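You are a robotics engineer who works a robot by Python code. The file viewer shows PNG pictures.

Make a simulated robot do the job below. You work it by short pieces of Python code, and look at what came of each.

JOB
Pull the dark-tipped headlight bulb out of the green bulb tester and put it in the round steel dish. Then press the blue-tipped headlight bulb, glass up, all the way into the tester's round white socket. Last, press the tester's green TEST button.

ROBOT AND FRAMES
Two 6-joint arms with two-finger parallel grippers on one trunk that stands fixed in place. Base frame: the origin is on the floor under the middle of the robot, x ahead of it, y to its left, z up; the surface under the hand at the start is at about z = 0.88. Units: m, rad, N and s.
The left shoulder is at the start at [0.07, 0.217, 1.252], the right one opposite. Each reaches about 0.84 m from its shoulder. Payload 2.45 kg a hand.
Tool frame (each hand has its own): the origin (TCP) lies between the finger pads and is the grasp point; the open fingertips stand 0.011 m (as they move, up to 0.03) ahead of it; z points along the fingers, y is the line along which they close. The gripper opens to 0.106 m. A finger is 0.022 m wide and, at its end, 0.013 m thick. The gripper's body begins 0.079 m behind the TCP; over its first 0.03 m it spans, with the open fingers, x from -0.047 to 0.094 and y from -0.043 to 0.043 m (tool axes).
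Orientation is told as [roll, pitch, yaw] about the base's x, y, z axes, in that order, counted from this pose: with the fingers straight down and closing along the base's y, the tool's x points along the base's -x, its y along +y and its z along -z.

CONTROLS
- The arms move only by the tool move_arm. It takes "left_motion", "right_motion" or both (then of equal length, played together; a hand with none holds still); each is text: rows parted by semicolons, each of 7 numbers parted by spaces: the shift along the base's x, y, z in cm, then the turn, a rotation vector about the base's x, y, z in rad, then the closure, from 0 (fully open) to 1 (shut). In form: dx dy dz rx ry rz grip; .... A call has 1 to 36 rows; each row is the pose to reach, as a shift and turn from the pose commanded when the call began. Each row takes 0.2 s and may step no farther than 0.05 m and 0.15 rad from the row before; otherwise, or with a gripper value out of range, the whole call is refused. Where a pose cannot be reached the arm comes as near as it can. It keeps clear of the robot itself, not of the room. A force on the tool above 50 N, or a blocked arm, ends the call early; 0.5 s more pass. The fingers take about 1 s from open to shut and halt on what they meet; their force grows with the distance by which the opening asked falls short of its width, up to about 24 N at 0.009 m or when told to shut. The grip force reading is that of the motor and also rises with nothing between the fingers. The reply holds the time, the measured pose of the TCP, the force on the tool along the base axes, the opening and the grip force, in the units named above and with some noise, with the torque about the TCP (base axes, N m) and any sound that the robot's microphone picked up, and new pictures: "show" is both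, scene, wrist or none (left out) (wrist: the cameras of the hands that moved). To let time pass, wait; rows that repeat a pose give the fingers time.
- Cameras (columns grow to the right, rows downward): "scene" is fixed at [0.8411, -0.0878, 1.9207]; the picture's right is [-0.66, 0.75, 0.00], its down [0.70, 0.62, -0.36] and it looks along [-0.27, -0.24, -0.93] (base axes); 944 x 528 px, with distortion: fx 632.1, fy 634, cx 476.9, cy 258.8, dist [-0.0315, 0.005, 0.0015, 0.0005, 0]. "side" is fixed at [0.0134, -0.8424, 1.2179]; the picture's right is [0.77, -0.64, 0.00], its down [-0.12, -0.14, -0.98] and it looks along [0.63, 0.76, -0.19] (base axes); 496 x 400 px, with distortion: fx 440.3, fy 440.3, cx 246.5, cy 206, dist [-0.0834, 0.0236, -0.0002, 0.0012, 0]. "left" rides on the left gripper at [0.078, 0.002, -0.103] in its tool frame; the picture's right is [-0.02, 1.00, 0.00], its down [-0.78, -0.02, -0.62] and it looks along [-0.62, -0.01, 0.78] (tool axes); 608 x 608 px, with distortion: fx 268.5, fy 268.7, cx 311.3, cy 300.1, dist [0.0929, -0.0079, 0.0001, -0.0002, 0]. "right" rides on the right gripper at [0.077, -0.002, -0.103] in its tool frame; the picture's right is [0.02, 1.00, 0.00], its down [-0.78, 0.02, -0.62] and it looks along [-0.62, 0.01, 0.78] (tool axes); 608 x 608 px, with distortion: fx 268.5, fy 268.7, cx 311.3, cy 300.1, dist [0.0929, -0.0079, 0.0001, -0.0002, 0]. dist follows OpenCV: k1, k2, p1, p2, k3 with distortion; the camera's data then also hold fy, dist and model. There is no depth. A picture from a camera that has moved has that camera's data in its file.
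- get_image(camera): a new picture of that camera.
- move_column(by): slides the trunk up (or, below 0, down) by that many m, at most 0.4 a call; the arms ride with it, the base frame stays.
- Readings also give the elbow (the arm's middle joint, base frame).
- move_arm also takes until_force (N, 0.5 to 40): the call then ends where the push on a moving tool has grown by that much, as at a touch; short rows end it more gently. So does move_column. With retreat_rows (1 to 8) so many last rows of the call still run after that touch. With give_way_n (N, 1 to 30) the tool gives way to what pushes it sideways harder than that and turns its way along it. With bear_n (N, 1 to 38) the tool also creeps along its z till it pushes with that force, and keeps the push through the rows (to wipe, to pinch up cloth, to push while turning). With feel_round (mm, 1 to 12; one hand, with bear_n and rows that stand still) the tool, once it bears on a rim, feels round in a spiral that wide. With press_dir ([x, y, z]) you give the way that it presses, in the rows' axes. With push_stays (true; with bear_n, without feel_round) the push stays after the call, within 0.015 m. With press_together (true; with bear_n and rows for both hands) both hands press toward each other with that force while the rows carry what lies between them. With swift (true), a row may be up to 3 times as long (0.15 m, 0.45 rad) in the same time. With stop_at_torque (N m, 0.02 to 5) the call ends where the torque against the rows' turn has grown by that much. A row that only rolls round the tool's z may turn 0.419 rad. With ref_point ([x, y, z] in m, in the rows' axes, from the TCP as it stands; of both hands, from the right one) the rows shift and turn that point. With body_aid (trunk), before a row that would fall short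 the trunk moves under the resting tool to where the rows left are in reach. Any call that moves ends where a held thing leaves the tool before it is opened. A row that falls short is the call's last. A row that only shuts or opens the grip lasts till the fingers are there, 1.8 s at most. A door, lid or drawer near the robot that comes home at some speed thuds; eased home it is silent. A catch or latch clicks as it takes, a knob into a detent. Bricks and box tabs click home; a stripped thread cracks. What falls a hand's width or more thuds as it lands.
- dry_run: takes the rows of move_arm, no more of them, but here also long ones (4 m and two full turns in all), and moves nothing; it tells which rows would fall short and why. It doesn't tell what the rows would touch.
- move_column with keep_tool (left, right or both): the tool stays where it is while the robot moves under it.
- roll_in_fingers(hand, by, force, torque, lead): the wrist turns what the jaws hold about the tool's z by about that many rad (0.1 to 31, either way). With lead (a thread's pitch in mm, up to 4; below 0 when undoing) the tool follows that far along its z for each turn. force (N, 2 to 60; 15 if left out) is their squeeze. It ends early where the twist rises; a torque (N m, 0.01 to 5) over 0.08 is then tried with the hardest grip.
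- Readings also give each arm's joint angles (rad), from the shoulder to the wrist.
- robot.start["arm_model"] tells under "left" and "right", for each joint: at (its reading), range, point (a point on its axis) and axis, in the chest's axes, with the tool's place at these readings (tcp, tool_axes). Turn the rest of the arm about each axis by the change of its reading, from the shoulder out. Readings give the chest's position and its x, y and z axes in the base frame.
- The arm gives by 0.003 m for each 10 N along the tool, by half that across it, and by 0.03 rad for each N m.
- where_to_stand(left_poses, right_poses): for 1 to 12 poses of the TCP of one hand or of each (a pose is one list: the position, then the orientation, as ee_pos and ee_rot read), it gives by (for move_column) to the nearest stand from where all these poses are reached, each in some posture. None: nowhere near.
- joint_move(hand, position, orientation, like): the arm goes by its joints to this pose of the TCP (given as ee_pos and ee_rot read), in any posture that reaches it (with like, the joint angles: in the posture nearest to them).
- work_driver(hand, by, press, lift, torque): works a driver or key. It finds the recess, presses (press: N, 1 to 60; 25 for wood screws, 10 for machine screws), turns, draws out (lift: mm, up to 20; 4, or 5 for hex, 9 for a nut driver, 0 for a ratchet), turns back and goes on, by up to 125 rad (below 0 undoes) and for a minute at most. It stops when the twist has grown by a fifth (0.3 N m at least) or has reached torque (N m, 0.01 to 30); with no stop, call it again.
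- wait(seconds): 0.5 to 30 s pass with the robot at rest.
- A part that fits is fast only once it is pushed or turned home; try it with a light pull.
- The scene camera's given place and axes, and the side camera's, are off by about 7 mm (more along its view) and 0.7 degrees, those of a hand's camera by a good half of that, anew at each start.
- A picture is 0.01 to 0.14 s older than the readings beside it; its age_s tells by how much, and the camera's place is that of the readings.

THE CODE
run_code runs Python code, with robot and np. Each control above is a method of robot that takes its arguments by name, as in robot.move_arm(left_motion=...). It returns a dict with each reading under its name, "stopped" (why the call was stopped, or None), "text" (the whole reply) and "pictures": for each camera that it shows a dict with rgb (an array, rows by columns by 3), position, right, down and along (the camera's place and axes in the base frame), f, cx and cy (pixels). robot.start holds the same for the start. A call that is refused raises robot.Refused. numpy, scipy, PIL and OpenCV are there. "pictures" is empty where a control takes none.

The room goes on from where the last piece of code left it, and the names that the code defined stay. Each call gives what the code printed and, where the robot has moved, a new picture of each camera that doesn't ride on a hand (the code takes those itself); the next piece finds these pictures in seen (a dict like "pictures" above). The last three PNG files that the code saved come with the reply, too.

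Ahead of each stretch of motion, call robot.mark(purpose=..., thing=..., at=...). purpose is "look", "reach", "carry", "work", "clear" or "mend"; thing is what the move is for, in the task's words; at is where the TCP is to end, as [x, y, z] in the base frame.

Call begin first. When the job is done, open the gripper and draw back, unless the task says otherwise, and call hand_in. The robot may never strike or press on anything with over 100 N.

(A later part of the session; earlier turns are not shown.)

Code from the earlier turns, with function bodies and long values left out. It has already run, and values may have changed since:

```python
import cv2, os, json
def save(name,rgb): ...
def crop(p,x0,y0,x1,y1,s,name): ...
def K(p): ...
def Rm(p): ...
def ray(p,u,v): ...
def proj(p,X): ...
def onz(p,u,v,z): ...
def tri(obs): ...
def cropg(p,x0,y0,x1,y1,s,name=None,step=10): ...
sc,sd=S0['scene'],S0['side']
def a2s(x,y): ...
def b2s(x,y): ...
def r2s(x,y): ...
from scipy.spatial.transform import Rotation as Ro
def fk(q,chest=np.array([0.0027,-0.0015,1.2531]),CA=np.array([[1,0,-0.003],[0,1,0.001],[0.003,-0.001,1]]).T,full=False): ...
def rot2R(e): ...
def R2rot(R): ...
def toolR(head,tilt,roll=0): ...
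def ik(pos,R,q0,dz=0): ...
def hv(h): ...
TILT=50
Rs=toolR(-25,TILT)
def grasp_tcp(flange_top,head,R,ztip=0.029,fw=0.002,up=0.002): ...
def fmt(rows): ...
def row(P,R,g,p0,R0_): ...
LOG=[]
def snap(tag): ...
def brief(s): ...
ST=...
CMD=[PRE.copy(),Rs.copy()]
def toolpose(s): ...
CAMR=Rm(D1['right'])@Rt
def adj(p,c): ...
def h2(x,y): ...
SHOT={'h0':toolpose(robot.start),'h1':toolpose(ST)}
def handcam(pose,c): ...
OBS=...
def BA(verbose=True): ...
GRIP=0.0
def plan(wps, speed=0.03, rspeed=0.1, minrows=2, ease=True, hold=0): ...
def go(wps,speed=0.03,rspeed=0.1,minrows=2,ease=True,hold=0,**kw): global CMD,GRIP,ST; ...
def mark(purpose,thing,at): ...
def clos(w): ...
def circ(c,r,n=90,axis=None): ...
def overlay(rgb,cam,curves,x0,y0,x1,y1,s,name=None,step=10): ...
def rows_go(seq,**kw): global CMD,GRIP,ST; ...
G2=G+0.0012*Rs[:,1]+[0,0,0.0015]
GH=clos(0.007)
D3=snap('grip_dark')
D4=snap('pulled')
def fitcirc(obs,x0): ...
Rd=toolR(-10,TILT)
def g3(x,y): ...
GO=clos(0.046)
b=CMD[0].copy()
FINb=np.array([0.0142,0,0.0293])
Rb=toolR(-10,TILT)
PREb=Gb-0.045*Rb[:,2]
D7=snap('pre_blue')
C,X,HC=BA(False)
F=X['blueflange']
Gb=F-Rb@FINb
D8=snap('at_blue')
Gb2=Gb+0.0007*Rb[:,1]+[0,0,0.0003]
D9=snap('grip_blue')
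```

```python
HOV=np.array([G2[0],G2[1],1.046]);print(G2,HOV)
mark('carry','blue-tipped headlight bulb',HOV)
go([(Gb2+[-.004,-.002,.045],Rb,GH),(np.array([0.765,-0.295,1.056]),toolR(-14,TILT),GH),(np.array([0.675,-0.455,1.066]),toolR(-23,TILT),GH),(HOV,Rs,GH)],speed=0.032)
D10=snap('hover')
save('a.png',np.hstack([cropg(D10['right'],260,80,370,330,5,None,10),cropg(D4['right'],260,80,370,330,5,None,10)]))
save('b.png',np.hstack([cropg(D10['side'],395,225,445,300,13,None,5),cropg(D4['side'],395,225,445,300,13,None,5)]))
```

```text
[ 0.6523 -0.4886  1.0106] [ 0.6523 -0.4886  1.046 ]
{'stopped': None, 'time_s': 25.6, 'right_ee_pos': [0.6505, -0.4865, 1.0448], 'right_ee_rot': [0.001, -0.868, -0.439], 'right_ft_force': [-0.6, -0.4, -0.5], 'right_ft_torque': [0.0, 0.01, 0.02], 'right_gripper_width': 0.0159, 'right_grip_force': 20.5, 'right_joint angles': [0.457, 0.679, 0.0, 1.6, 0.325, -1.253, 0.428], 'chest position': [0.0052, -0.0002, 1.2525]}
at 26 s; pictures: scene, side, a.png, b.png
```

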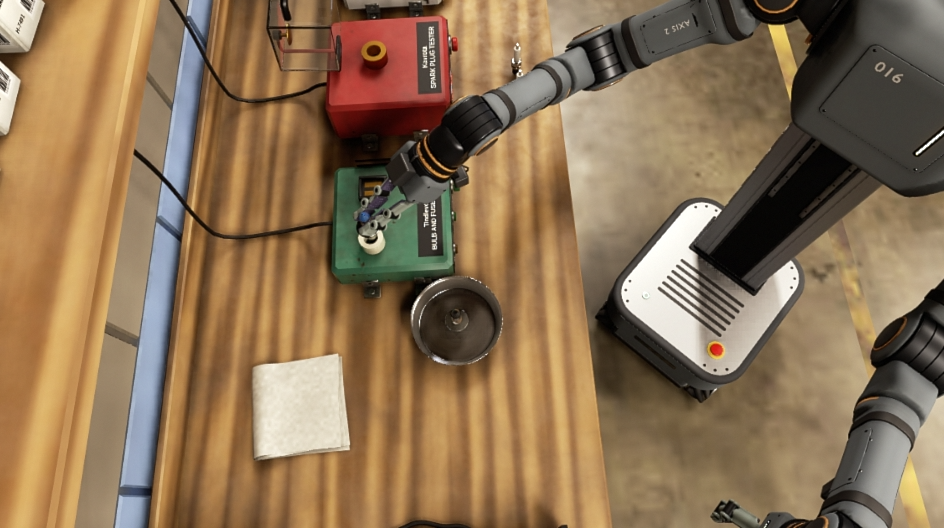

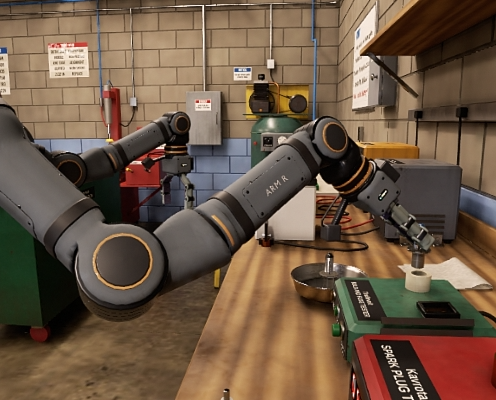

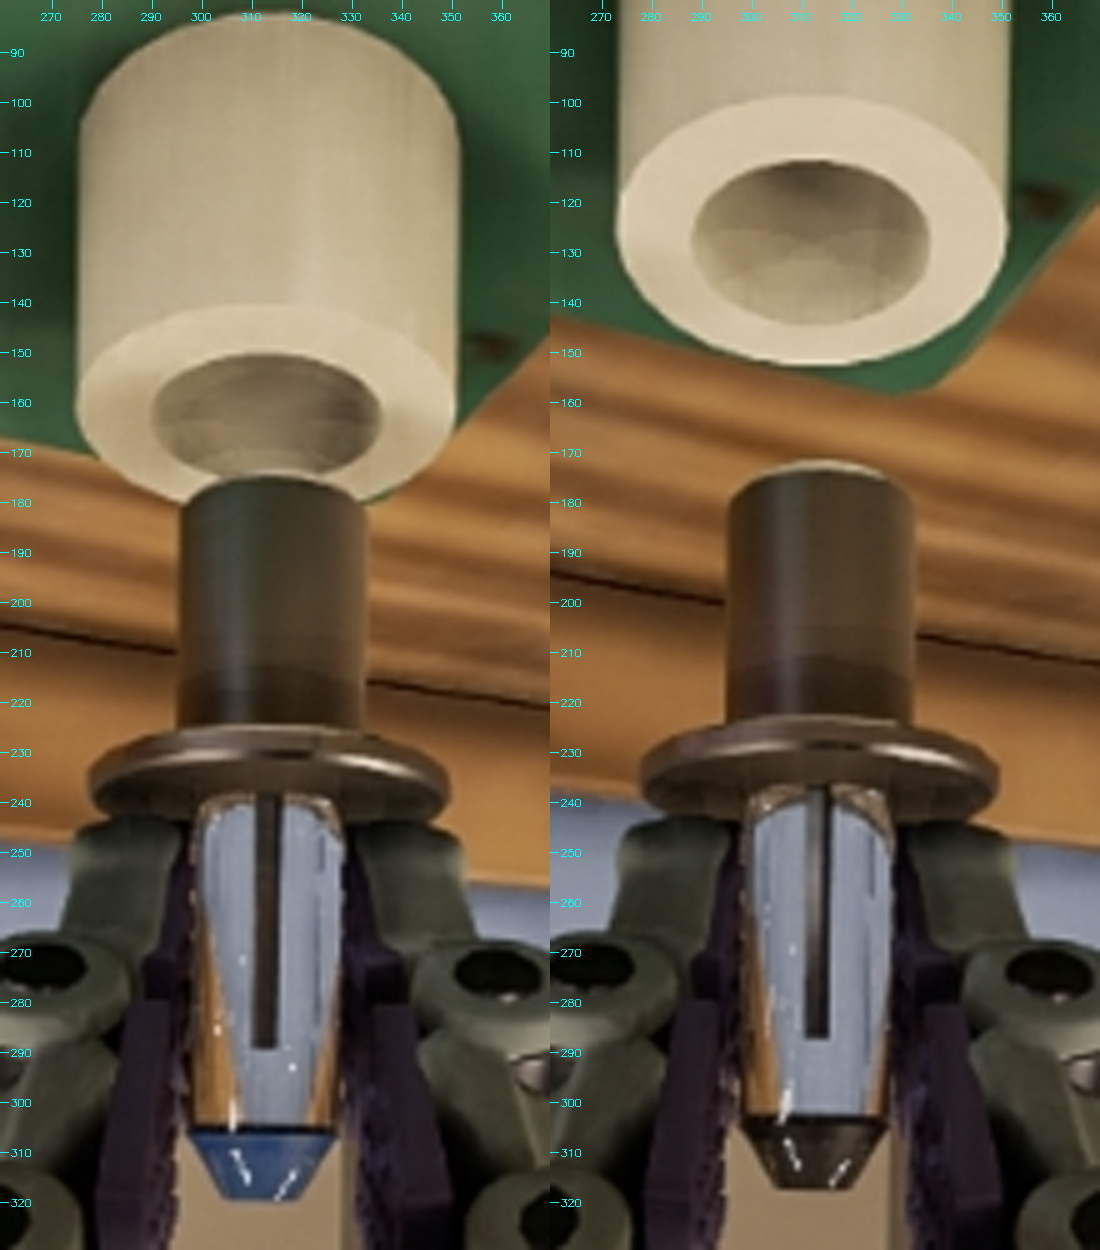

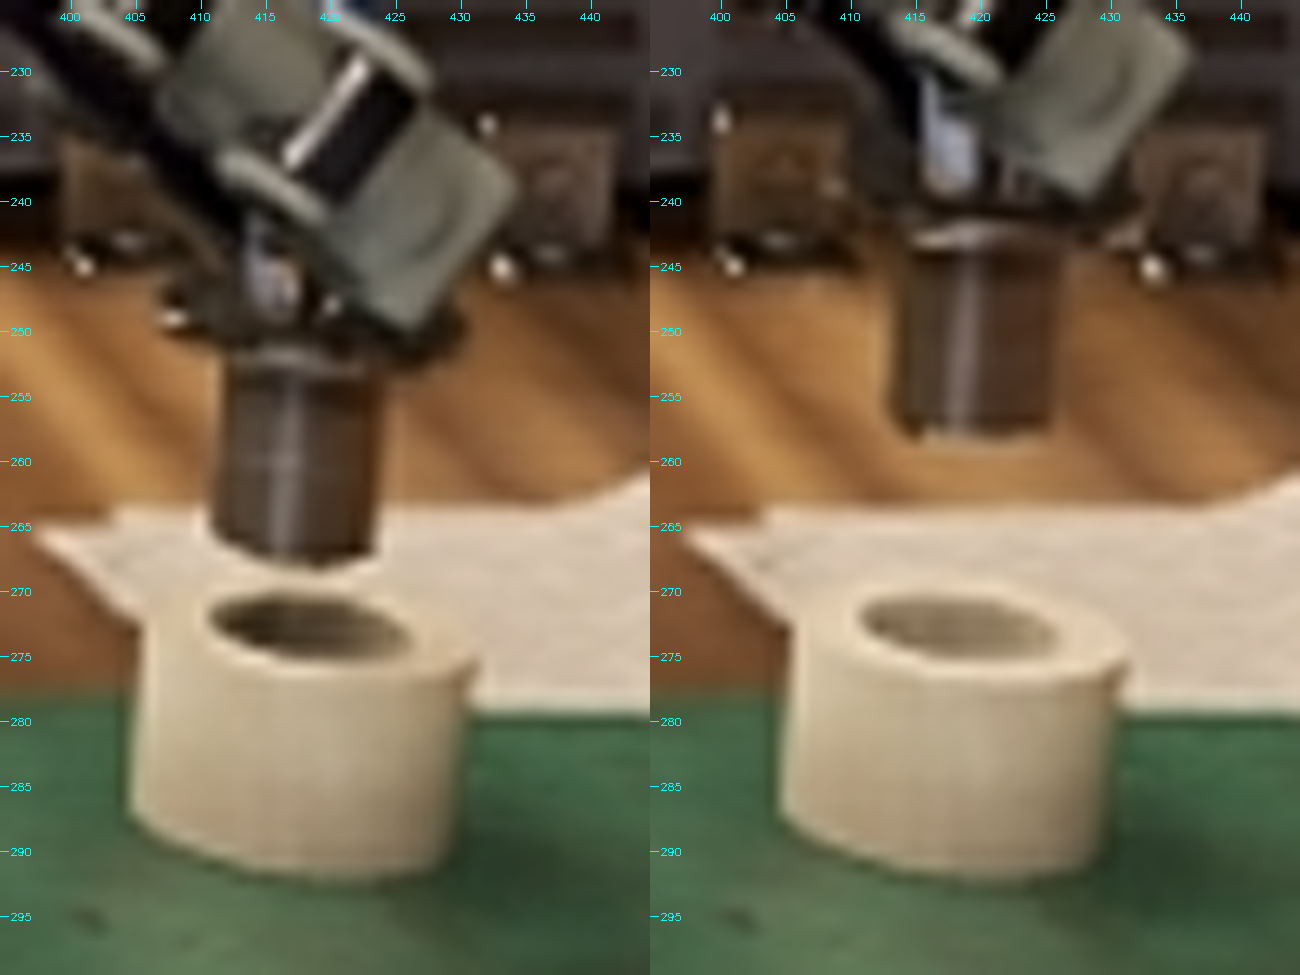

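```python
def camtcp(h):
    Rt=(Rm(h).T@CAMR);return np.array(h['position'])-Rt@np.array([0.0765,-0.0005,-0.103]),R2rot(Rt)
for D in LOG: print(D['tag'],*camtcp(D['right']),D['state']['right_ee_pos'],D['state']['right_ee_rot'])
for i in range(3):
    g=robot.get_image(camera='right');print(g['text'],g['taken'],*camtcp(g['pictures']['right']))
```

```text
pre_dark [ 0.5997 -0.4627  1.0554] [ 0.001 -0.869 -0.434] [0.6, -0.463, 1.0559] [0.001, -0.869, -0.434]
at_dark [ 0.6505 -0.4907  1.0075] [-0.0039 -0.8753 -0.4295] [0.6511, -0.4896, 1.0081] [-0.004, -0.872, -0.428]
grip_dark [ 0.6501 -0.4883  1.0095] [-0.004  -0.8721 -0.4333] [0.6525, -0.4887, 1.0096] [-0.001, -0.869, -0.435]
pulled [ 0.6519 -0.4868  1.0609] [-0.0033 -0.8713 -0.4341] [0.6525, -0.4872, 1.0602] [-0.001, -0.869, -0.435]
over_dish [ 0.6517 -0.3044  0.9616] [ 0.0034 -0.8768 -0.1783] [0.6522, -0.3046, 0.9608] [0.005, -0.874, -0.177]
down_dish [ 0.6505 -0.3055  0.953 ] [ 0.0031 -0.876  -0.1747] [0.6515, -0.3069, 0.9536] [0.005, -0.874, -0.177]
pre_blue [ 0.7797 -0.1959  0.9662] [ 0.0029 -0.875  -0.1759] [0.7807, -0.1964, 0.9679] [0.003, -0.874, -0.175]
at_blue [ 0.8146 -0.2039  0.9383] [ 0.0008 -0.8741 -0.1752] [0.816, -0.2026, 0.9389] [0.002, -0.871, -0.178]
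grip_blue [ 0.8138 -0.2019  0.9372] [-0.0015 -0.8691 -0.1735] [0.8161, -0.2021, 0.9394] [0.0, -0.867, -0.174]
hover [ 0.65   -0.4857  1.043 ] [ 0.0014 -0.8718 -0.4384] [0.6505, -0.4865, 1.0448] [0.001, -0.868, -0.439]
taken  [ 0.65   -0.4857  1.043 ] [ 0.0014 -0.8718 -0.4384]
taken  [ 0.65   -0.4857  1.043 ] [ 0.0014 -0.8718 -0.4384]
taken  [ 0.65   -0.4857  1.043 ] [ 0.0014 -0.8718 -0.4384]
at 26 s; pictures: none, as the robot has not moved
```

```python
INS=np.array([G2[0]+0.0011,G2[1]-0.0014,0])
mark('work','blue-tipped headlight bulb',INS+[0,0,1.008])
rows_go([(INS+[0,0,z],Rs,GH) for z in (1.043,1.040,1.037,1.034,1.031,1.027,1.023,1.019,1.016,1.013,1.010,1.008,1.006,1.004)],until_force=6)
print(ST['text'][-400:])
D11=snap('ins1')
save('a.png',np.hstack([cropg(D11['right'],260,130,370,330,5,None,10),cropg(D3['right'],260,130,370,330,5,None,10)]))
save('b.png',np.hstack([cropg(D11['side'],395,225,445,300,13,None,5),cropg(D3['side'],395,225,445,300,13,None,5)]))
```

```text
{'stopped': "stopped in row 14 (right hand): the force on the tool changed by as much as was asked; the commanded pose now lies on the row's line, as far along as the tool got", 'time_s': 29.2, 'right_ee_pos': [0.6521, -0.4879, 1.0088], 'right_ee_rot': [0.0, -0.878, -0.436], 'right_ft_force': [-0.4, -0.5, 1.7], 'right_ft_torque': [0.0, 0.0, 0.0], 'right_gripper_width': 0.0159, 'right_grip_force': 20.0, 'right_joint angles': [0.407, 0.651, 0.0, 1.56, 0.29, -1.159, 0.433], 'chest position': [0.0049, -0.0002, 1.2524]}
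.0453]
right joints allow a turn about the tool's z of: [2.443, -3.316]
trunk travel left (down, up): [-0.725, 0.215]
chest position: [0.0049, -0.0002, 1.2524]
chest axes: [[1.0, 0.0, -0.0035], [0.0, 1.0, 0.0008], [0.0035, -0.0008, 1.0]]
stopped in row 14 (right hand): the force on the tool changed by as much as was asked; the commanded pose now lies on the row's line, as far along as the tool got
at 29 s; pictures: scene, side, a.png, b.png
```

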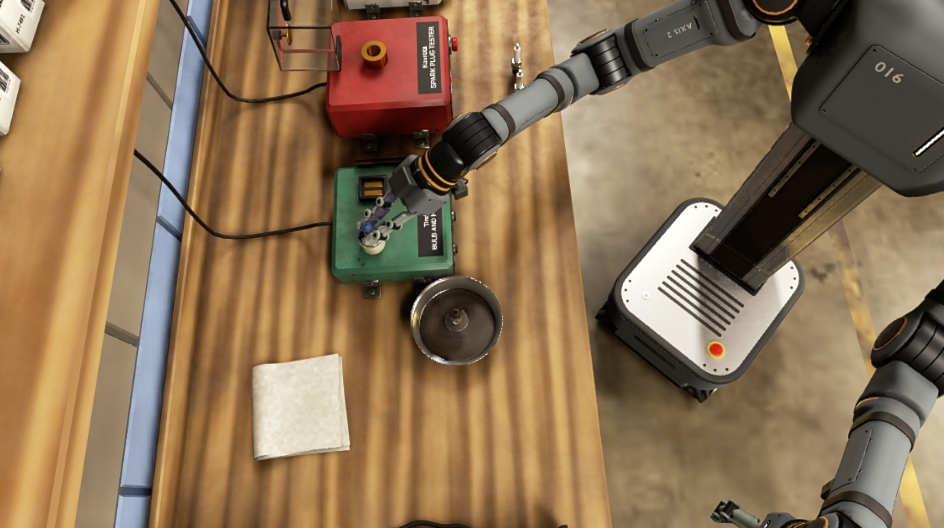

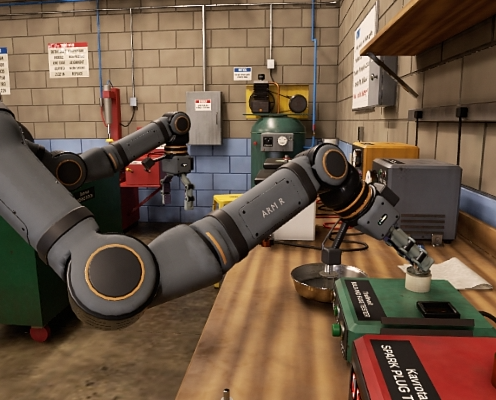

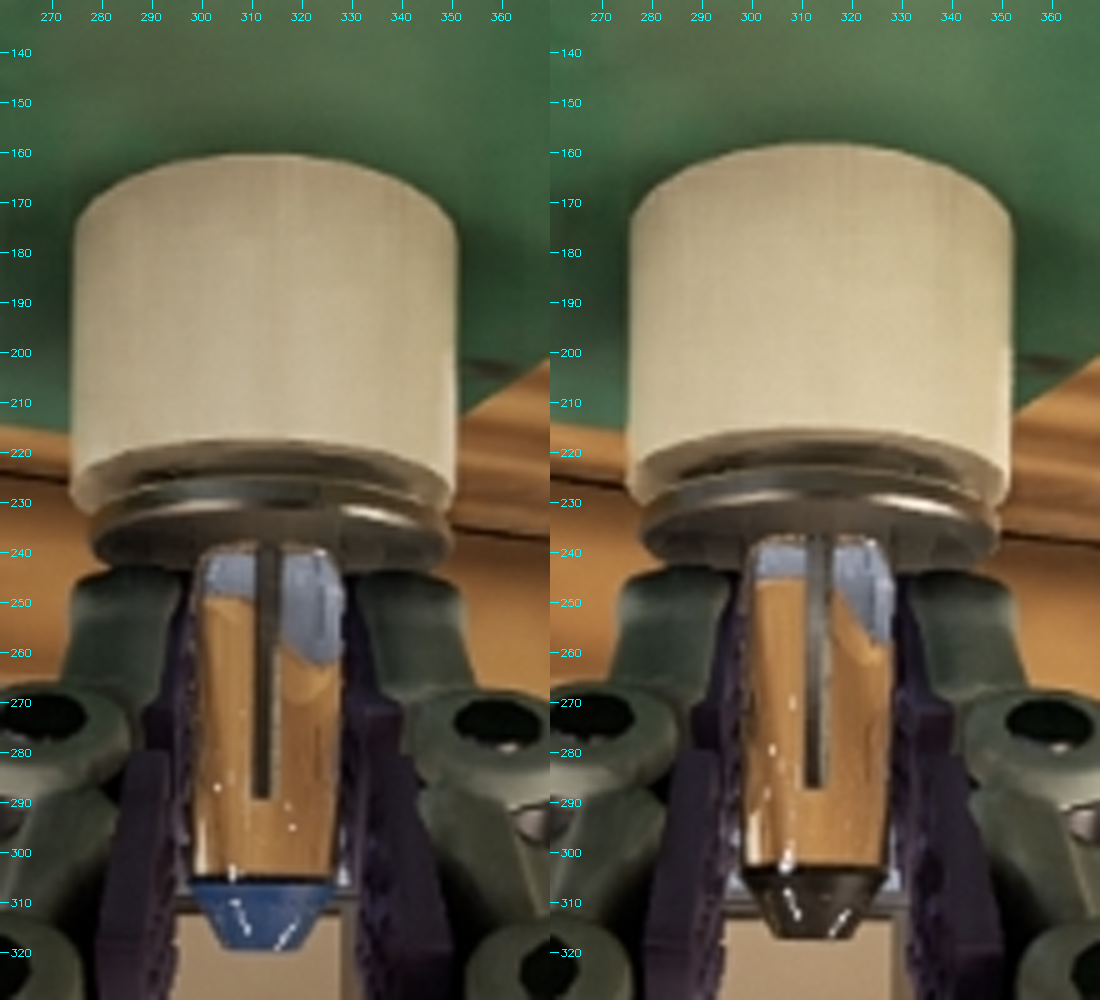

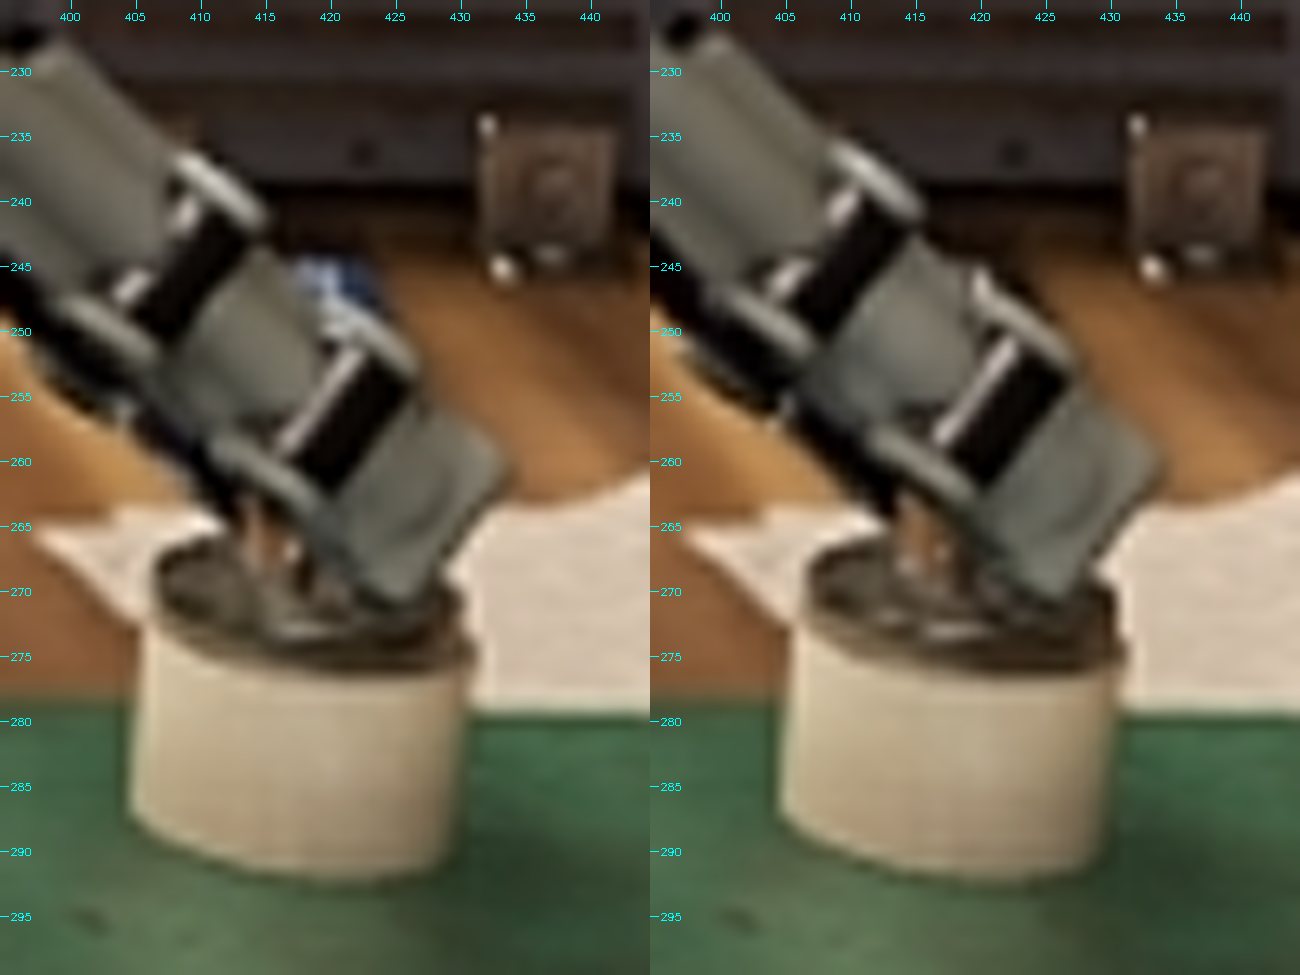

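```python
for D in LOG:
    print(D['tag'],[k for k in D['state'] if k not in robot.start],[l for l in D['state']['text'].split('\n') if 'sound' in l.lower() or 'click' in l.lower() or 'heard' in l.lower()])
CMD[1]=Rs
b=CMD[0].copy()
mark('work','blue-tipped headlight bulb',b-[0,0,.003])
rows_go([(b-[0,0,z],Rs,GH) for z in np.arange(1,11)*0.0012],until_force=17)
print(ST['text'])
D12=snap('ins2')
save('a.png',np.hstack([cropg(D12['right'],260,130,370,330,5,None,10),cropg(D3['right'],260,130,370,330,5,None,10)]))
```

```text
pre_dark [] []
at_dark ["right joints allow a turn about the tool's z of"] []
grip_dark ['left_mean force', 'right_mean force', "right joints allow a turn about the tool's z of"] []
pulled ["right joints allow a turn about the tool's z of"] []
over_dish ["right joints allow a turn about the tool's z of"] []
down_dish ["right joints allow a turn about the tool's z of", 'stopped in row 5 (right hand)'] []
pre_blue ["right joints allow a turn about the tool's z of"] []
at_blue ["right joints allow a turn about the tool's z of"] []
grip_blue ['left_mean force', 'right_mean force', "right joints allow a turn about the tool's z of"] []
hover ["right joints allow a turn about the tool's z of"] []
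ins1 ["right joints allow a turn about the tool's z of", 'stopped in row 14 (right hand)'] []
{'stopped': None, 'time_s': 31.3, 'right_ee_pos': [0.6514, -0.4885, 1.0082], 'right_ee_rot': [-0.005, -0.889, -0.427], 'right_ft_force': [1.3, -1.1, 17.7], 'right_ft_torque': [-0.15, -0.19, -0.03], 'right_gripper_width': 0.0159, 'right_grip_force': 20.5, 'right_joint angles': [0.401, 0.649, 0.0, 1.552, 0.284, -1.136, 0.429], 'chest position': [0.0009, 0.0008, 1.2521]}
time_s: 31.3
left_ee_pos: [0.6398, 0.2178, 0.9932]
left_ee_rot: [0.0, -0.001, 0.001]
left_ft_force: [0.1, -0.2, -0.3]
left_ft_torque: [0.0, -0.02, 0.0]
left_gripper_width: 0.1057
left_grip_force: 0.0
left_joint angles: [0.963, 0.0, 0.0, 1.025, 0.0, -1.988, 0.002]
left_elbow: [0.3289, 0.2139, 1.1092]
right_ee_pos: [0.6514, -0.4885, 1.0082]
right_ee_rot: [-0.005, -0.889, -0.427]
right_ft_force: [1.3, -1.1, 17.7]
right_ft_torque: [-0.15, -0.19, -0.03]
right_gripper_width: 0.0159
right_grip_force: 20.5
right_joint angles: [0.401, 0.649, 0.0, 1.552, 0.284, -1.136, 0.429]
right_elbow: [0.1895, -0.3965, 1.047]
right joints allow a turn about the tool's z of: [2.443, -3.316]
trunk travel left (down, up): [-0.725, 0.215]
chest position: [0.0009, 0.0008, 1.2521]
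chest axes: [[1.0, -0.0001, -0.001], [0.0001, 1.0, -0.0009], [0.001, 0.0009, 1.0]]
at 31 s; pictures: scene, side, a.png
```

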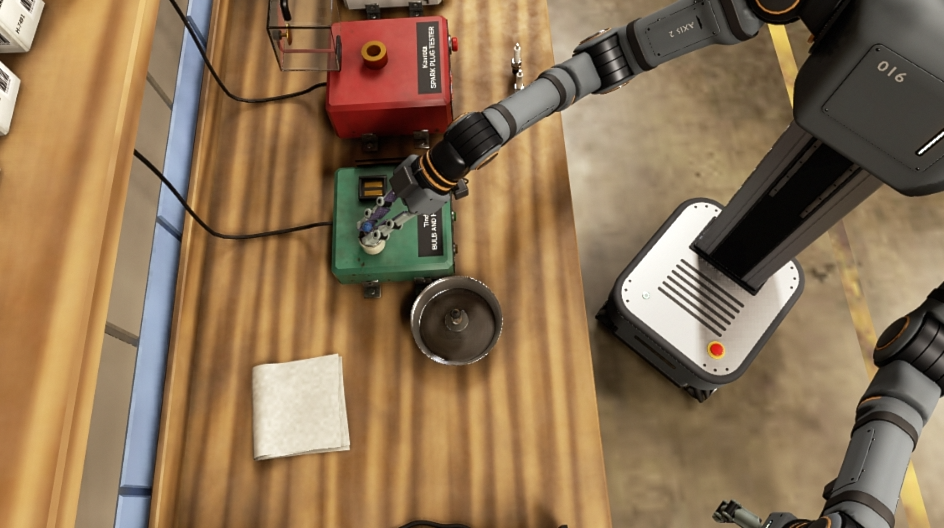

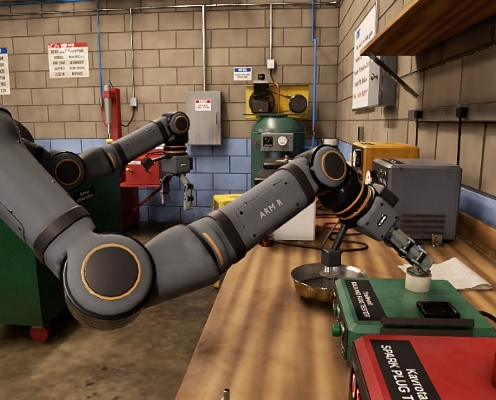

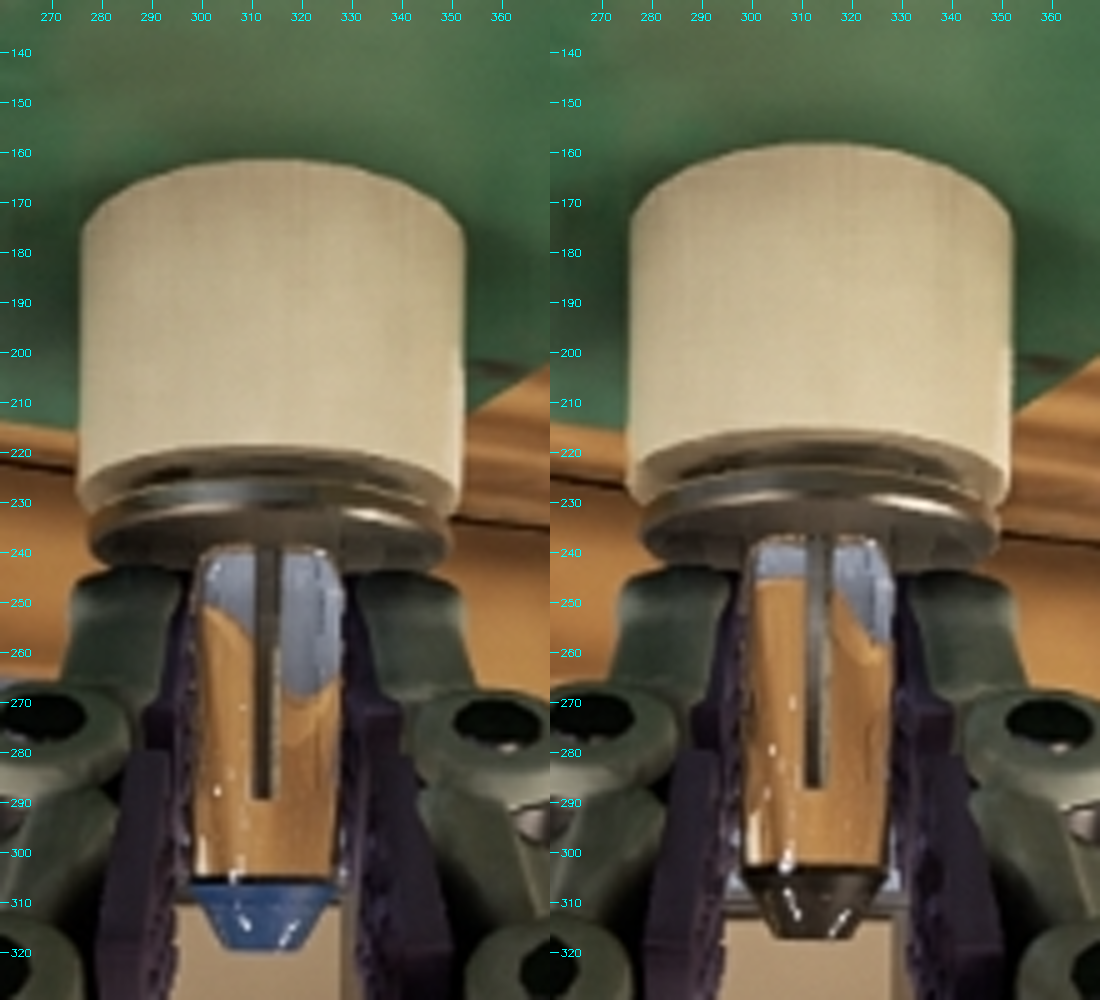

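```python
B=X['button'];hB=hv(-45);RB=toolR(-45,TILT)
LEAD=np.array([-0.0105,0,0.030])
TB=B-RB@LEAD;PREB=TB-0.03*hB;print(B,TB,PREB)
up=np.array([b[0],b[1],b[2]-0.001])
back=up-0.05*Rs[:,2]
WB=[(back,Rs,clos(.04)),(np.array([0.53,-0.448,1.045]),toolR(-34,TILT),0.85),(PREB+[0,0,.055]+0.006*hB,toolR(-44,TILT),1.0),(PREB,RB,1.0)]
q=np.array(ST['right_joint angles'])
for P,R,g in WB+[(TB+.005*hB,RB,1)]:
    q,e=ik(P,R,q);print(P,np.round(q,2),round(e,4),fk(q,full=True)[2][3])
print(robot.dry_run(right_motion=fmt([row(P,R,g,*CMD) for P,R,g in WB+[(TB+.008*hB,RB,1)]]))['text'])
print('plugs',onz(C['sc'],518,95,.885),onz(C['sc'],517,66,.885))
overlay(sd,C['sd'],[circ(B,.008,40,hB)],315,300,365,360,14,'a.png',5)
overlay(sc,C['sc'],[circ(B,.008,40,hB)],435,165,475,205,16,'b.png',5)
```

```text
[ 0.4839 -0.4697  0.9241] [ 0.4629 -0.4487  0.9354] [ 0.4417 -0.4275  0.9354]
[ 0.6174 -0.4717  1.0399] [ 0.33  0.75  0.    1.74  0.35 -1.27  0.53] 0.0 [ 0.1677 -0.4193  1.0566]
[ 0.53  -0.448  1.045] [ 0.02  1.07  0.    2.11  0.38 -1.39  1.04] 0.0 [ 0.1018 -0.4774  1.1101]
[ 0.4459 -0.4317  0.9904] [-0.43  1.52  0.    2.32  0.34 -1.38  1.77] 0.0 [ 0.089  -0.5142  1.2262]
[ 0.4417 -0.4275  0.9354] [-0.36  0.87  0.    2.24 -0.03 -1.42  1.3 ] 0.0 [ 0.0297 -0.444   1.0628]
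[ 0.4665 -0.4522  0.9354] [-0.28  0.89  0.    2.13  0.03 -1.36  1.27] 0.0 [ 0.046  -0.4487  1.0658]
right hand would fall short: row 3 (row 3: the arm can't take that pose from this posture; short by 0.021 m and 0.035 rad; another posture of the arm reaches the last pose; with body_aid the robot looks for a place from which the rows are in reach)
plugs [ 0.2476 -0.5299  0.885 ] [ 0.1966 -0.5758  0.885 ]
at 31 s; pictures: scene, side, a.png, b.png
```

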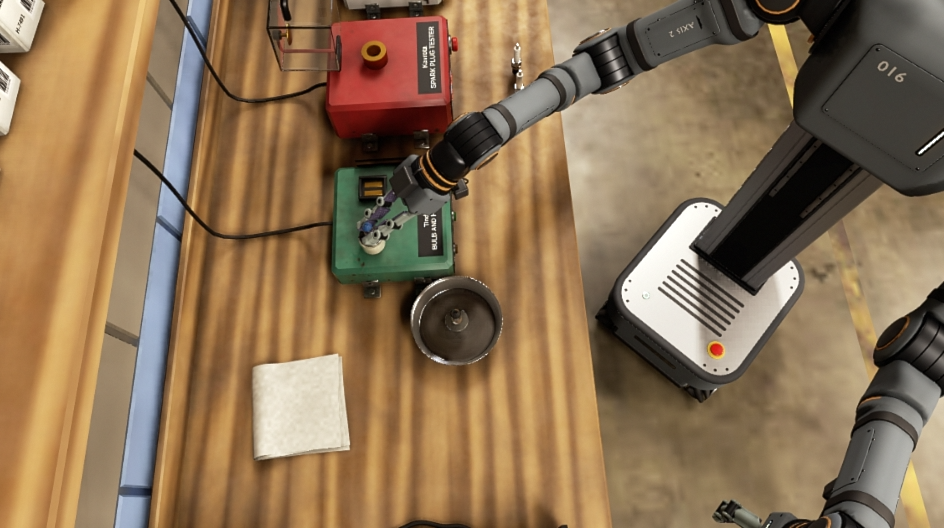

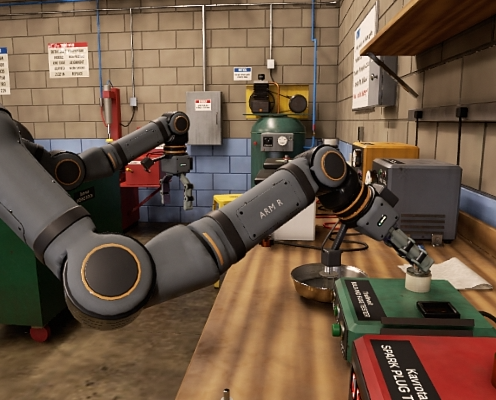

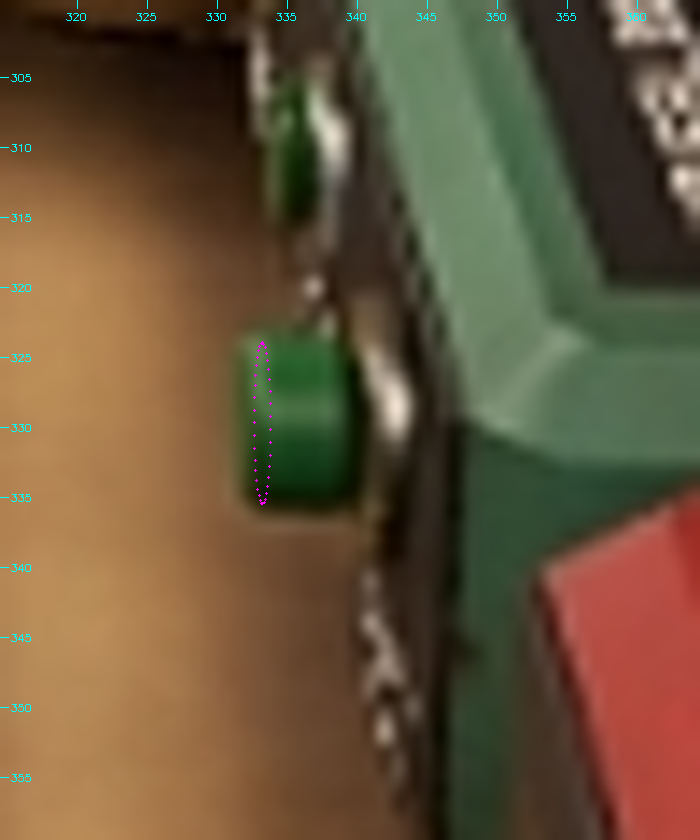

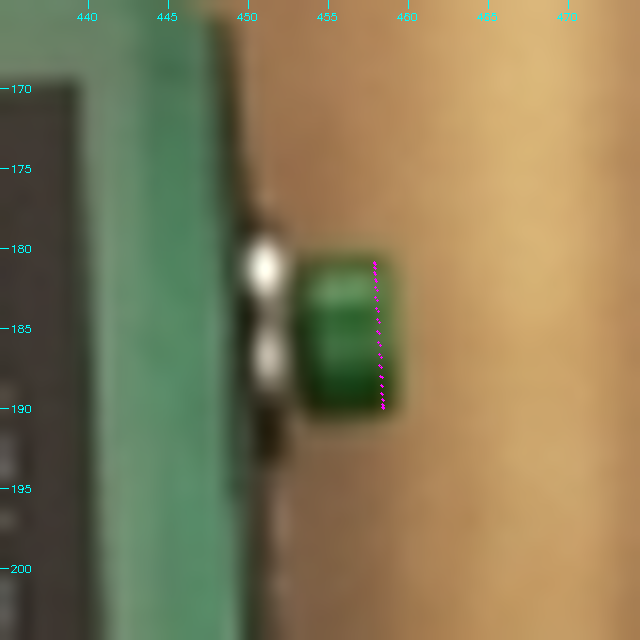

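```python
B=X['button']-0.0015*hB
RB=toolR(-45,55);TB=B-RB@LEAD;PREB=TB-0.022*hB;print(B,TB,PREB)
WB=[(back,Rs,clos(.04)),(np.array([0.555,-0.425,1.025]),toolR(-32,52),0.85),(np.array([0.492,-0.405,0.978]),toolR(-40,54),1.0),(PREB,RB,1.0)]
_c,_g=CMD,GRIP;CMD=[up,Rs];GRIP=clos(.04)
rows=plan(WB,speed=0.03)
q=np.array(ST['right_joint angles'])
for r_ in rows:
    P=up+r_[:3]/100;R=Ro.from_rotvec(r_[3:6]).as_matrix()@Rs
    q,e=ik(P,R,q);tipl=P+R@[.011,0,.03];tipu=P+R@[-.011,0,.03]
    print(P,np.round(q,2),round(e,4),'tip low z %.3f, lead ahead of button face %.3f, along face %.3f'%(tipl[2],(tipu-B)@hB,(tipu-B)@hv(45)))
CMD,GRIP=_c,_g
print(robot.dry_run(right_motion=fmt([row(P,R,g,*CMD) for P,R,g in WB+[(TB+.012*hB,RB,1)]]))['text'])
```

```text
[ 0.4829 -0.4686  0.9241] [ 0.4612 -0.447   0.9327] [ 0.4457 -0.4314  0.9327]
[ 0.6414 -0.4838  1.0227] [ 0.4   0.67  0.    1.6   0.31 -1.2   0.45] 0.0 tip low z 0.995, lead ahead of button face 0.151, along face 0.112
[ 0.6263 -0.4765  1.0373] [ 0.36  0.72  0.    1.7   0.34 -1.25  0.5 ] 0.0 tip low z 1.010, lead ahead of button face 0.135, along face 0.106
[ 0.607  -0.4648  1.0393] [ 0.29  0.77  0.    1.8   0.35 -1.28  0.58] 0.0 tip low z 1.012, lead ahead of button face 0.113, along face 0.101
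[ 0.5839 -0.4454  1.0345] [ 0.2   0.77  0.    1.92  0.28 -1.33  0.69] 0.0 tip low z 1.007, lead ahead of button face 0.084, along face 0.097
[ 0.559  -0.427   1.0264] [ 0.12  0.74  0.    2.04  0.16 -1.39  0.79] 0.0 tip low z 0.999, lead ahead of button face 0.054, along face 0.090
[ 0.5338 -0.4157  1.0132] [ 0.03  0.71  0.    2.12  0.06 -1.43  0.87] 0.0 tip low z 0.986, lead ahead of button face 0.029, along face 0.079
[ 0.5092 -0.4073  0.9932] [-0.07  0.65  0.    2.18 -0.06 -1.44  0.93] 0.0 tip low z 0.967, lead ahead of button face 0.006, along face 0.066
[ 0.4877 -0.4052  0.9742] [-0.16  0.61  0.    2.21 -0.15 -1.43  0.99] 0.0 tip low z 0.948, lead ahead of button face -0.011, along face 0.051
[ 0.4698 -0.4113  0.9577] [-0.24  0.64  0.    2.23 -0.19 -1.4   1.08] 0.0 tip low z 0.931, lead ahead of button face -0.019, along face 0.033
[ 0.4556 -0.4216  0.9435] [-0.32  0.71  0.    2.22 -0.2  -1.38  1.18] 0.0 tip low z 0.917, lead ahead of button face -0.022, along face 0.015
[ 0.4457 -0.4314  0.9327] [-0.37  0.77  0.    2.21 -0.2  -1.35  1.27] 0.0 tip low z 0.907, lead ahead of button face -0.022, along face 0.000
every row is in reach
at 31 s; pictures: scene, side
```

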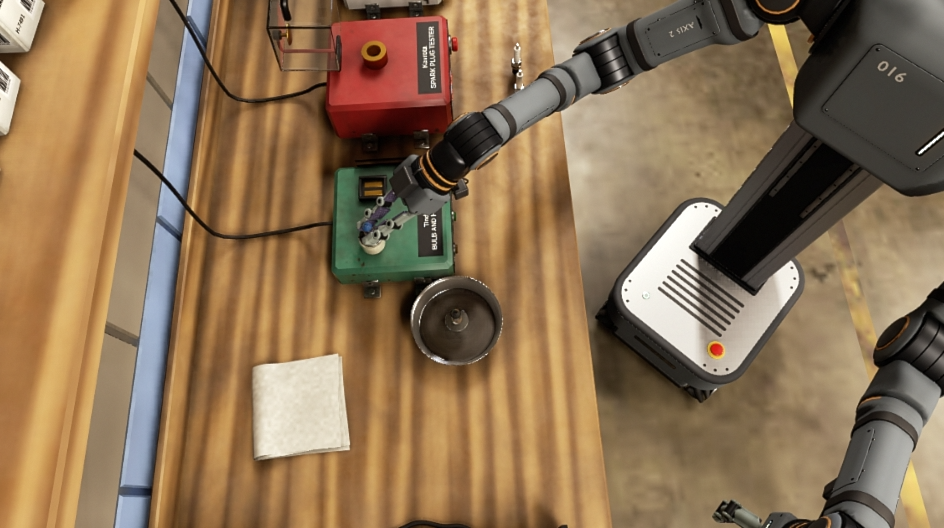

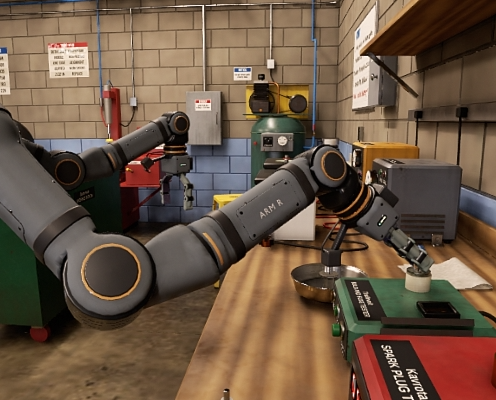

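```python
mark('clear','blue-tipped headlight bulb',back)
c0=CMD[0].copy()
rows_go([((c0+up)/2,Rs,GH),(up,Rs,GH),(up,Rs,clos(.04)),(up-0.008*Rs[:,2]+[0,0,.002],Rs,clos(.04)),(up-0.027*Rs[:,2]+[0,0,.002],Rs,clos(.04)),(back,Rs,clos(.04))])
D13=snap('released')
mark('reach','green TEST button',PREB)
go(WB[1:],speed=0.028)
D14=snap('pre_button')
save('a.png',cv2.resize(D14['right']['rgb'],None,fx=1.6,fy=1.6,interpolation=cv2.INTER_CUBIC))
save('b.png',np.hstack([cropg(D14['side'],395,235,445,300,13,None,5),cropg(sd,395,235,445,300,13,None,5)]))
cropg(D14['side'],285,290,365,360,12,'c.png',5)
```

```text
{'stopped': None, 'time_s': 33.5, 'right_ee_pos': [0.6158, -0.4723, 1.0389], 'right_ee_rot': [0.005, -0.873, -0.438], 'right_ft_force': [0.4, 0.0, 0.1], 'right_ft_torque': [0.0, -0.02, -0.03], 'right_gripper_width': 0.0396, 'right_grip_force': 0.0, 'right_joint angles': [0.304, 0.784, 0.0, 1.772, 0.379, -1.264, 0.559], 'chest position': [0.0041, -0.0016, 1.252]}
{'stopped': None, 'time_s': 36.0, 'right_ee_pos': [0.4475, -0.4319, 0.9349], 'right_ee_rot': [0.003, -0.953, -0.788], 'right_ft_force': [-0.3, -0.6, 0.0], 'right_ft_torque': [0.0, -0.01, -0.01], 'right_gripper_width': 0.0, 'right_grip_force': 20.2, 'right_joint angles': [-0.379, 0.805, 0.0, 2.232, -0.175, -1.368, 1.299], 'chest position': [0.0044, -0.0008, 1.2522]}
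at 36 s; pictures: scene, side, a.png, b.png, c.png
```

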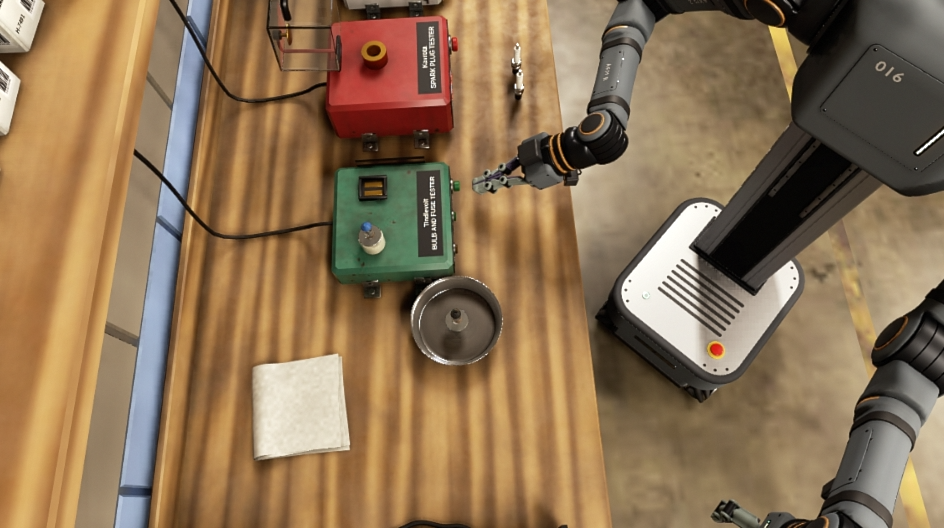

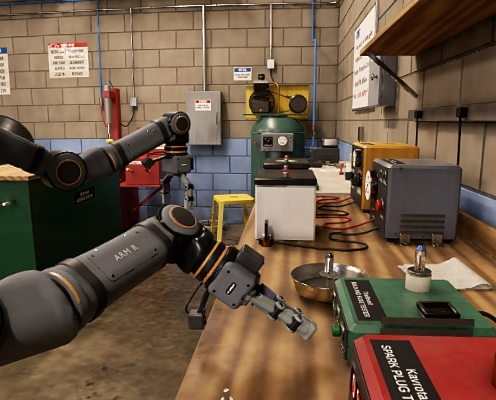

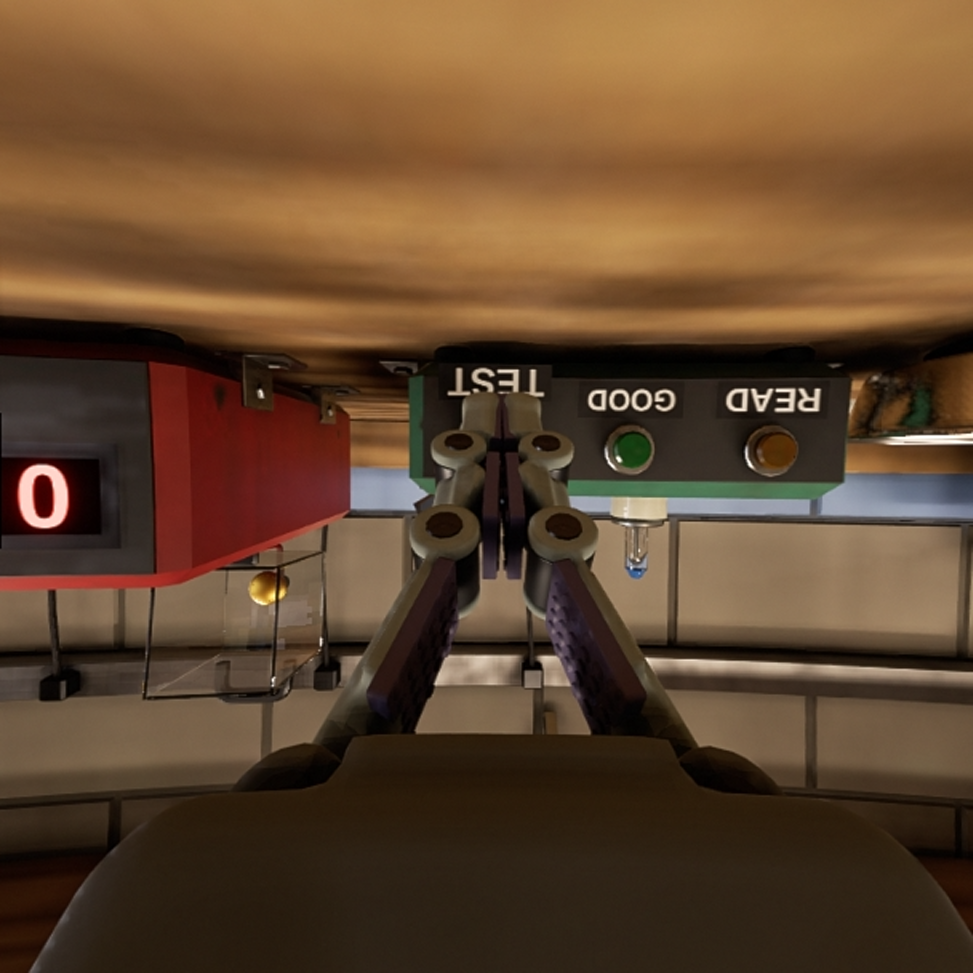

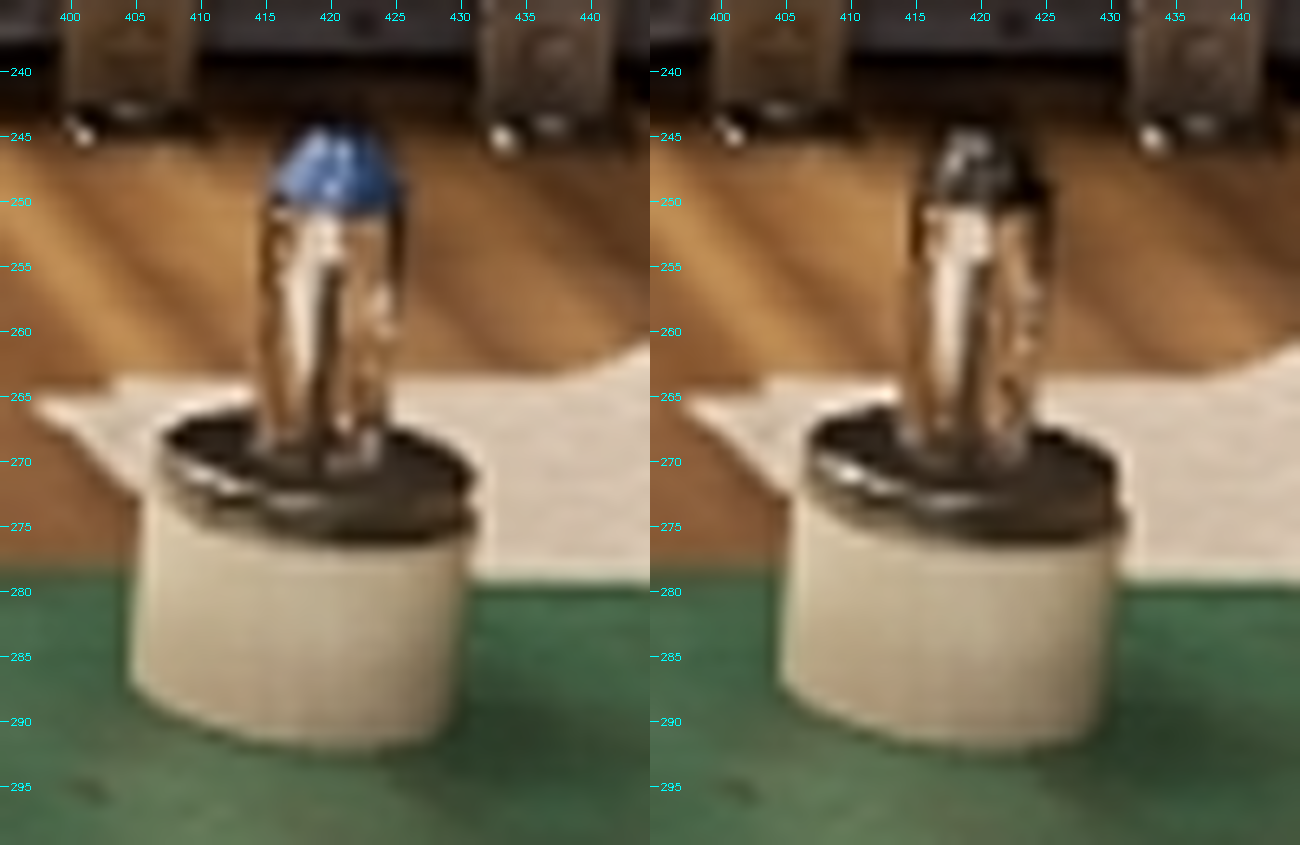

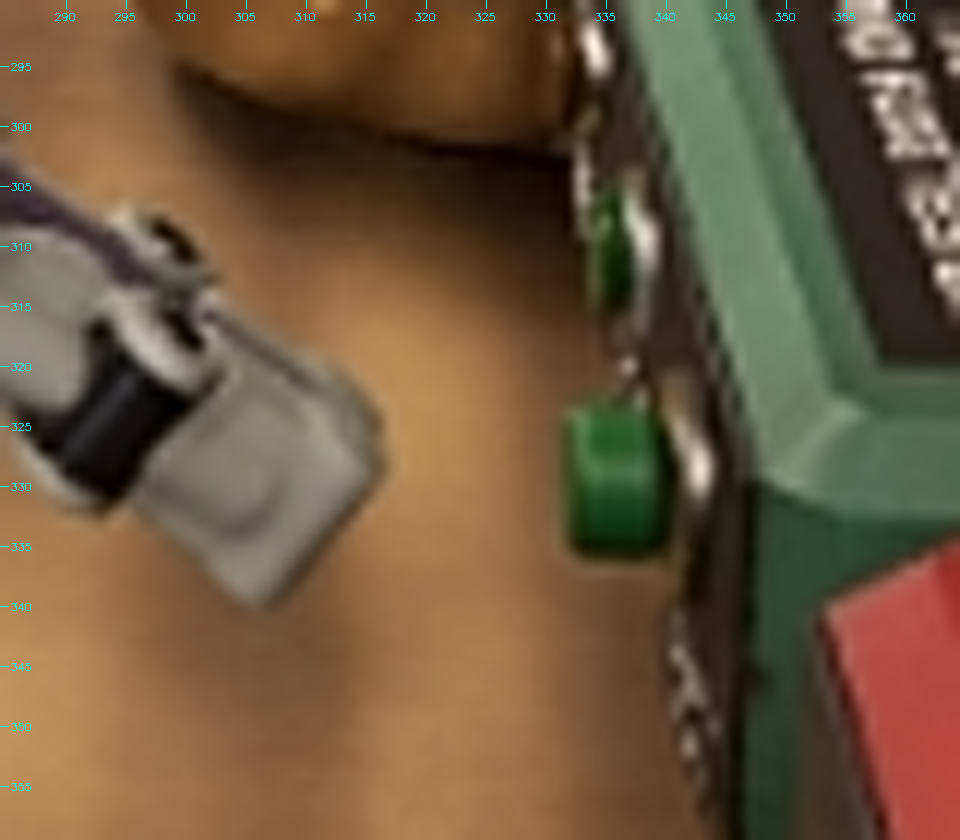

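```python
off=np.array([0,0,-0.001])-0.001*RB[:,1]
mark('work','green TEST button',TB+off+0.004*hB)
rows_go([(TB+off+d*hB,RB,1.0) for d in (-.017,-.012,-.007,-.003,0,.002,.004,.006,.008,.010,.012,.014)],until_force=10)
print(ST['text'][-520:])
D15=snap('pressed')
save('a.png',np.hstack([cropg(D15['right'],240,200,560,380,3,None,20)]))
cropg(D15['side'],285,230,445,360,6,'c.png',10)
```

```text
{'stopped': "stopped in row 11 (right hand): the force on the tool changed by as much as was asked; the commanded pose now lies on the row's line, as far along as the tool got", 'time_s': 38.8, 'right_ee_pos': [0.4647, -0.4511, 0.9319], 'right_ee_rot': [-0.003, -0.952, -0.786], 'right_ft_force': [-1.2, 3.8, 0.2], 'right_ft_torque': [0.01, 0.03, -0.05], 'right_gripper_width': 0.0, 'right_grip_force': 18.8, 'right_joint angles': [-0.333, 0.852, 0.0, 2.154, -0.115, -1.325, 1.302], 'chest position': [0.0039, -0.0005, 1.2511]}
8.8
right_joint angles: [-0.333, 0.852, 0.0, 2.154, -0.115, -1.325, 1.302]
right_elbow: [0.0341, -0.4414, 1.0587]
right joints allow a turn about the tool's z of: [1.571, -4.189]
trunk travel left (down, up): [-0.725, 0.215]
chest position: [0.0039, -0.0005, 1.2511]
chest axes: [[1.0, 0.0, -0.0024], [0.0, 1.0, 0.0003], [0.0024, -0.0003, 1.0]]
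heard: click
stopped in row 11 (right hand): the force on the tool changed by as much as was asked; the commanded pose now lies on the row's line, as far along as the tool got
at 39 s; pictures: scene, side, a.png, c.png
```

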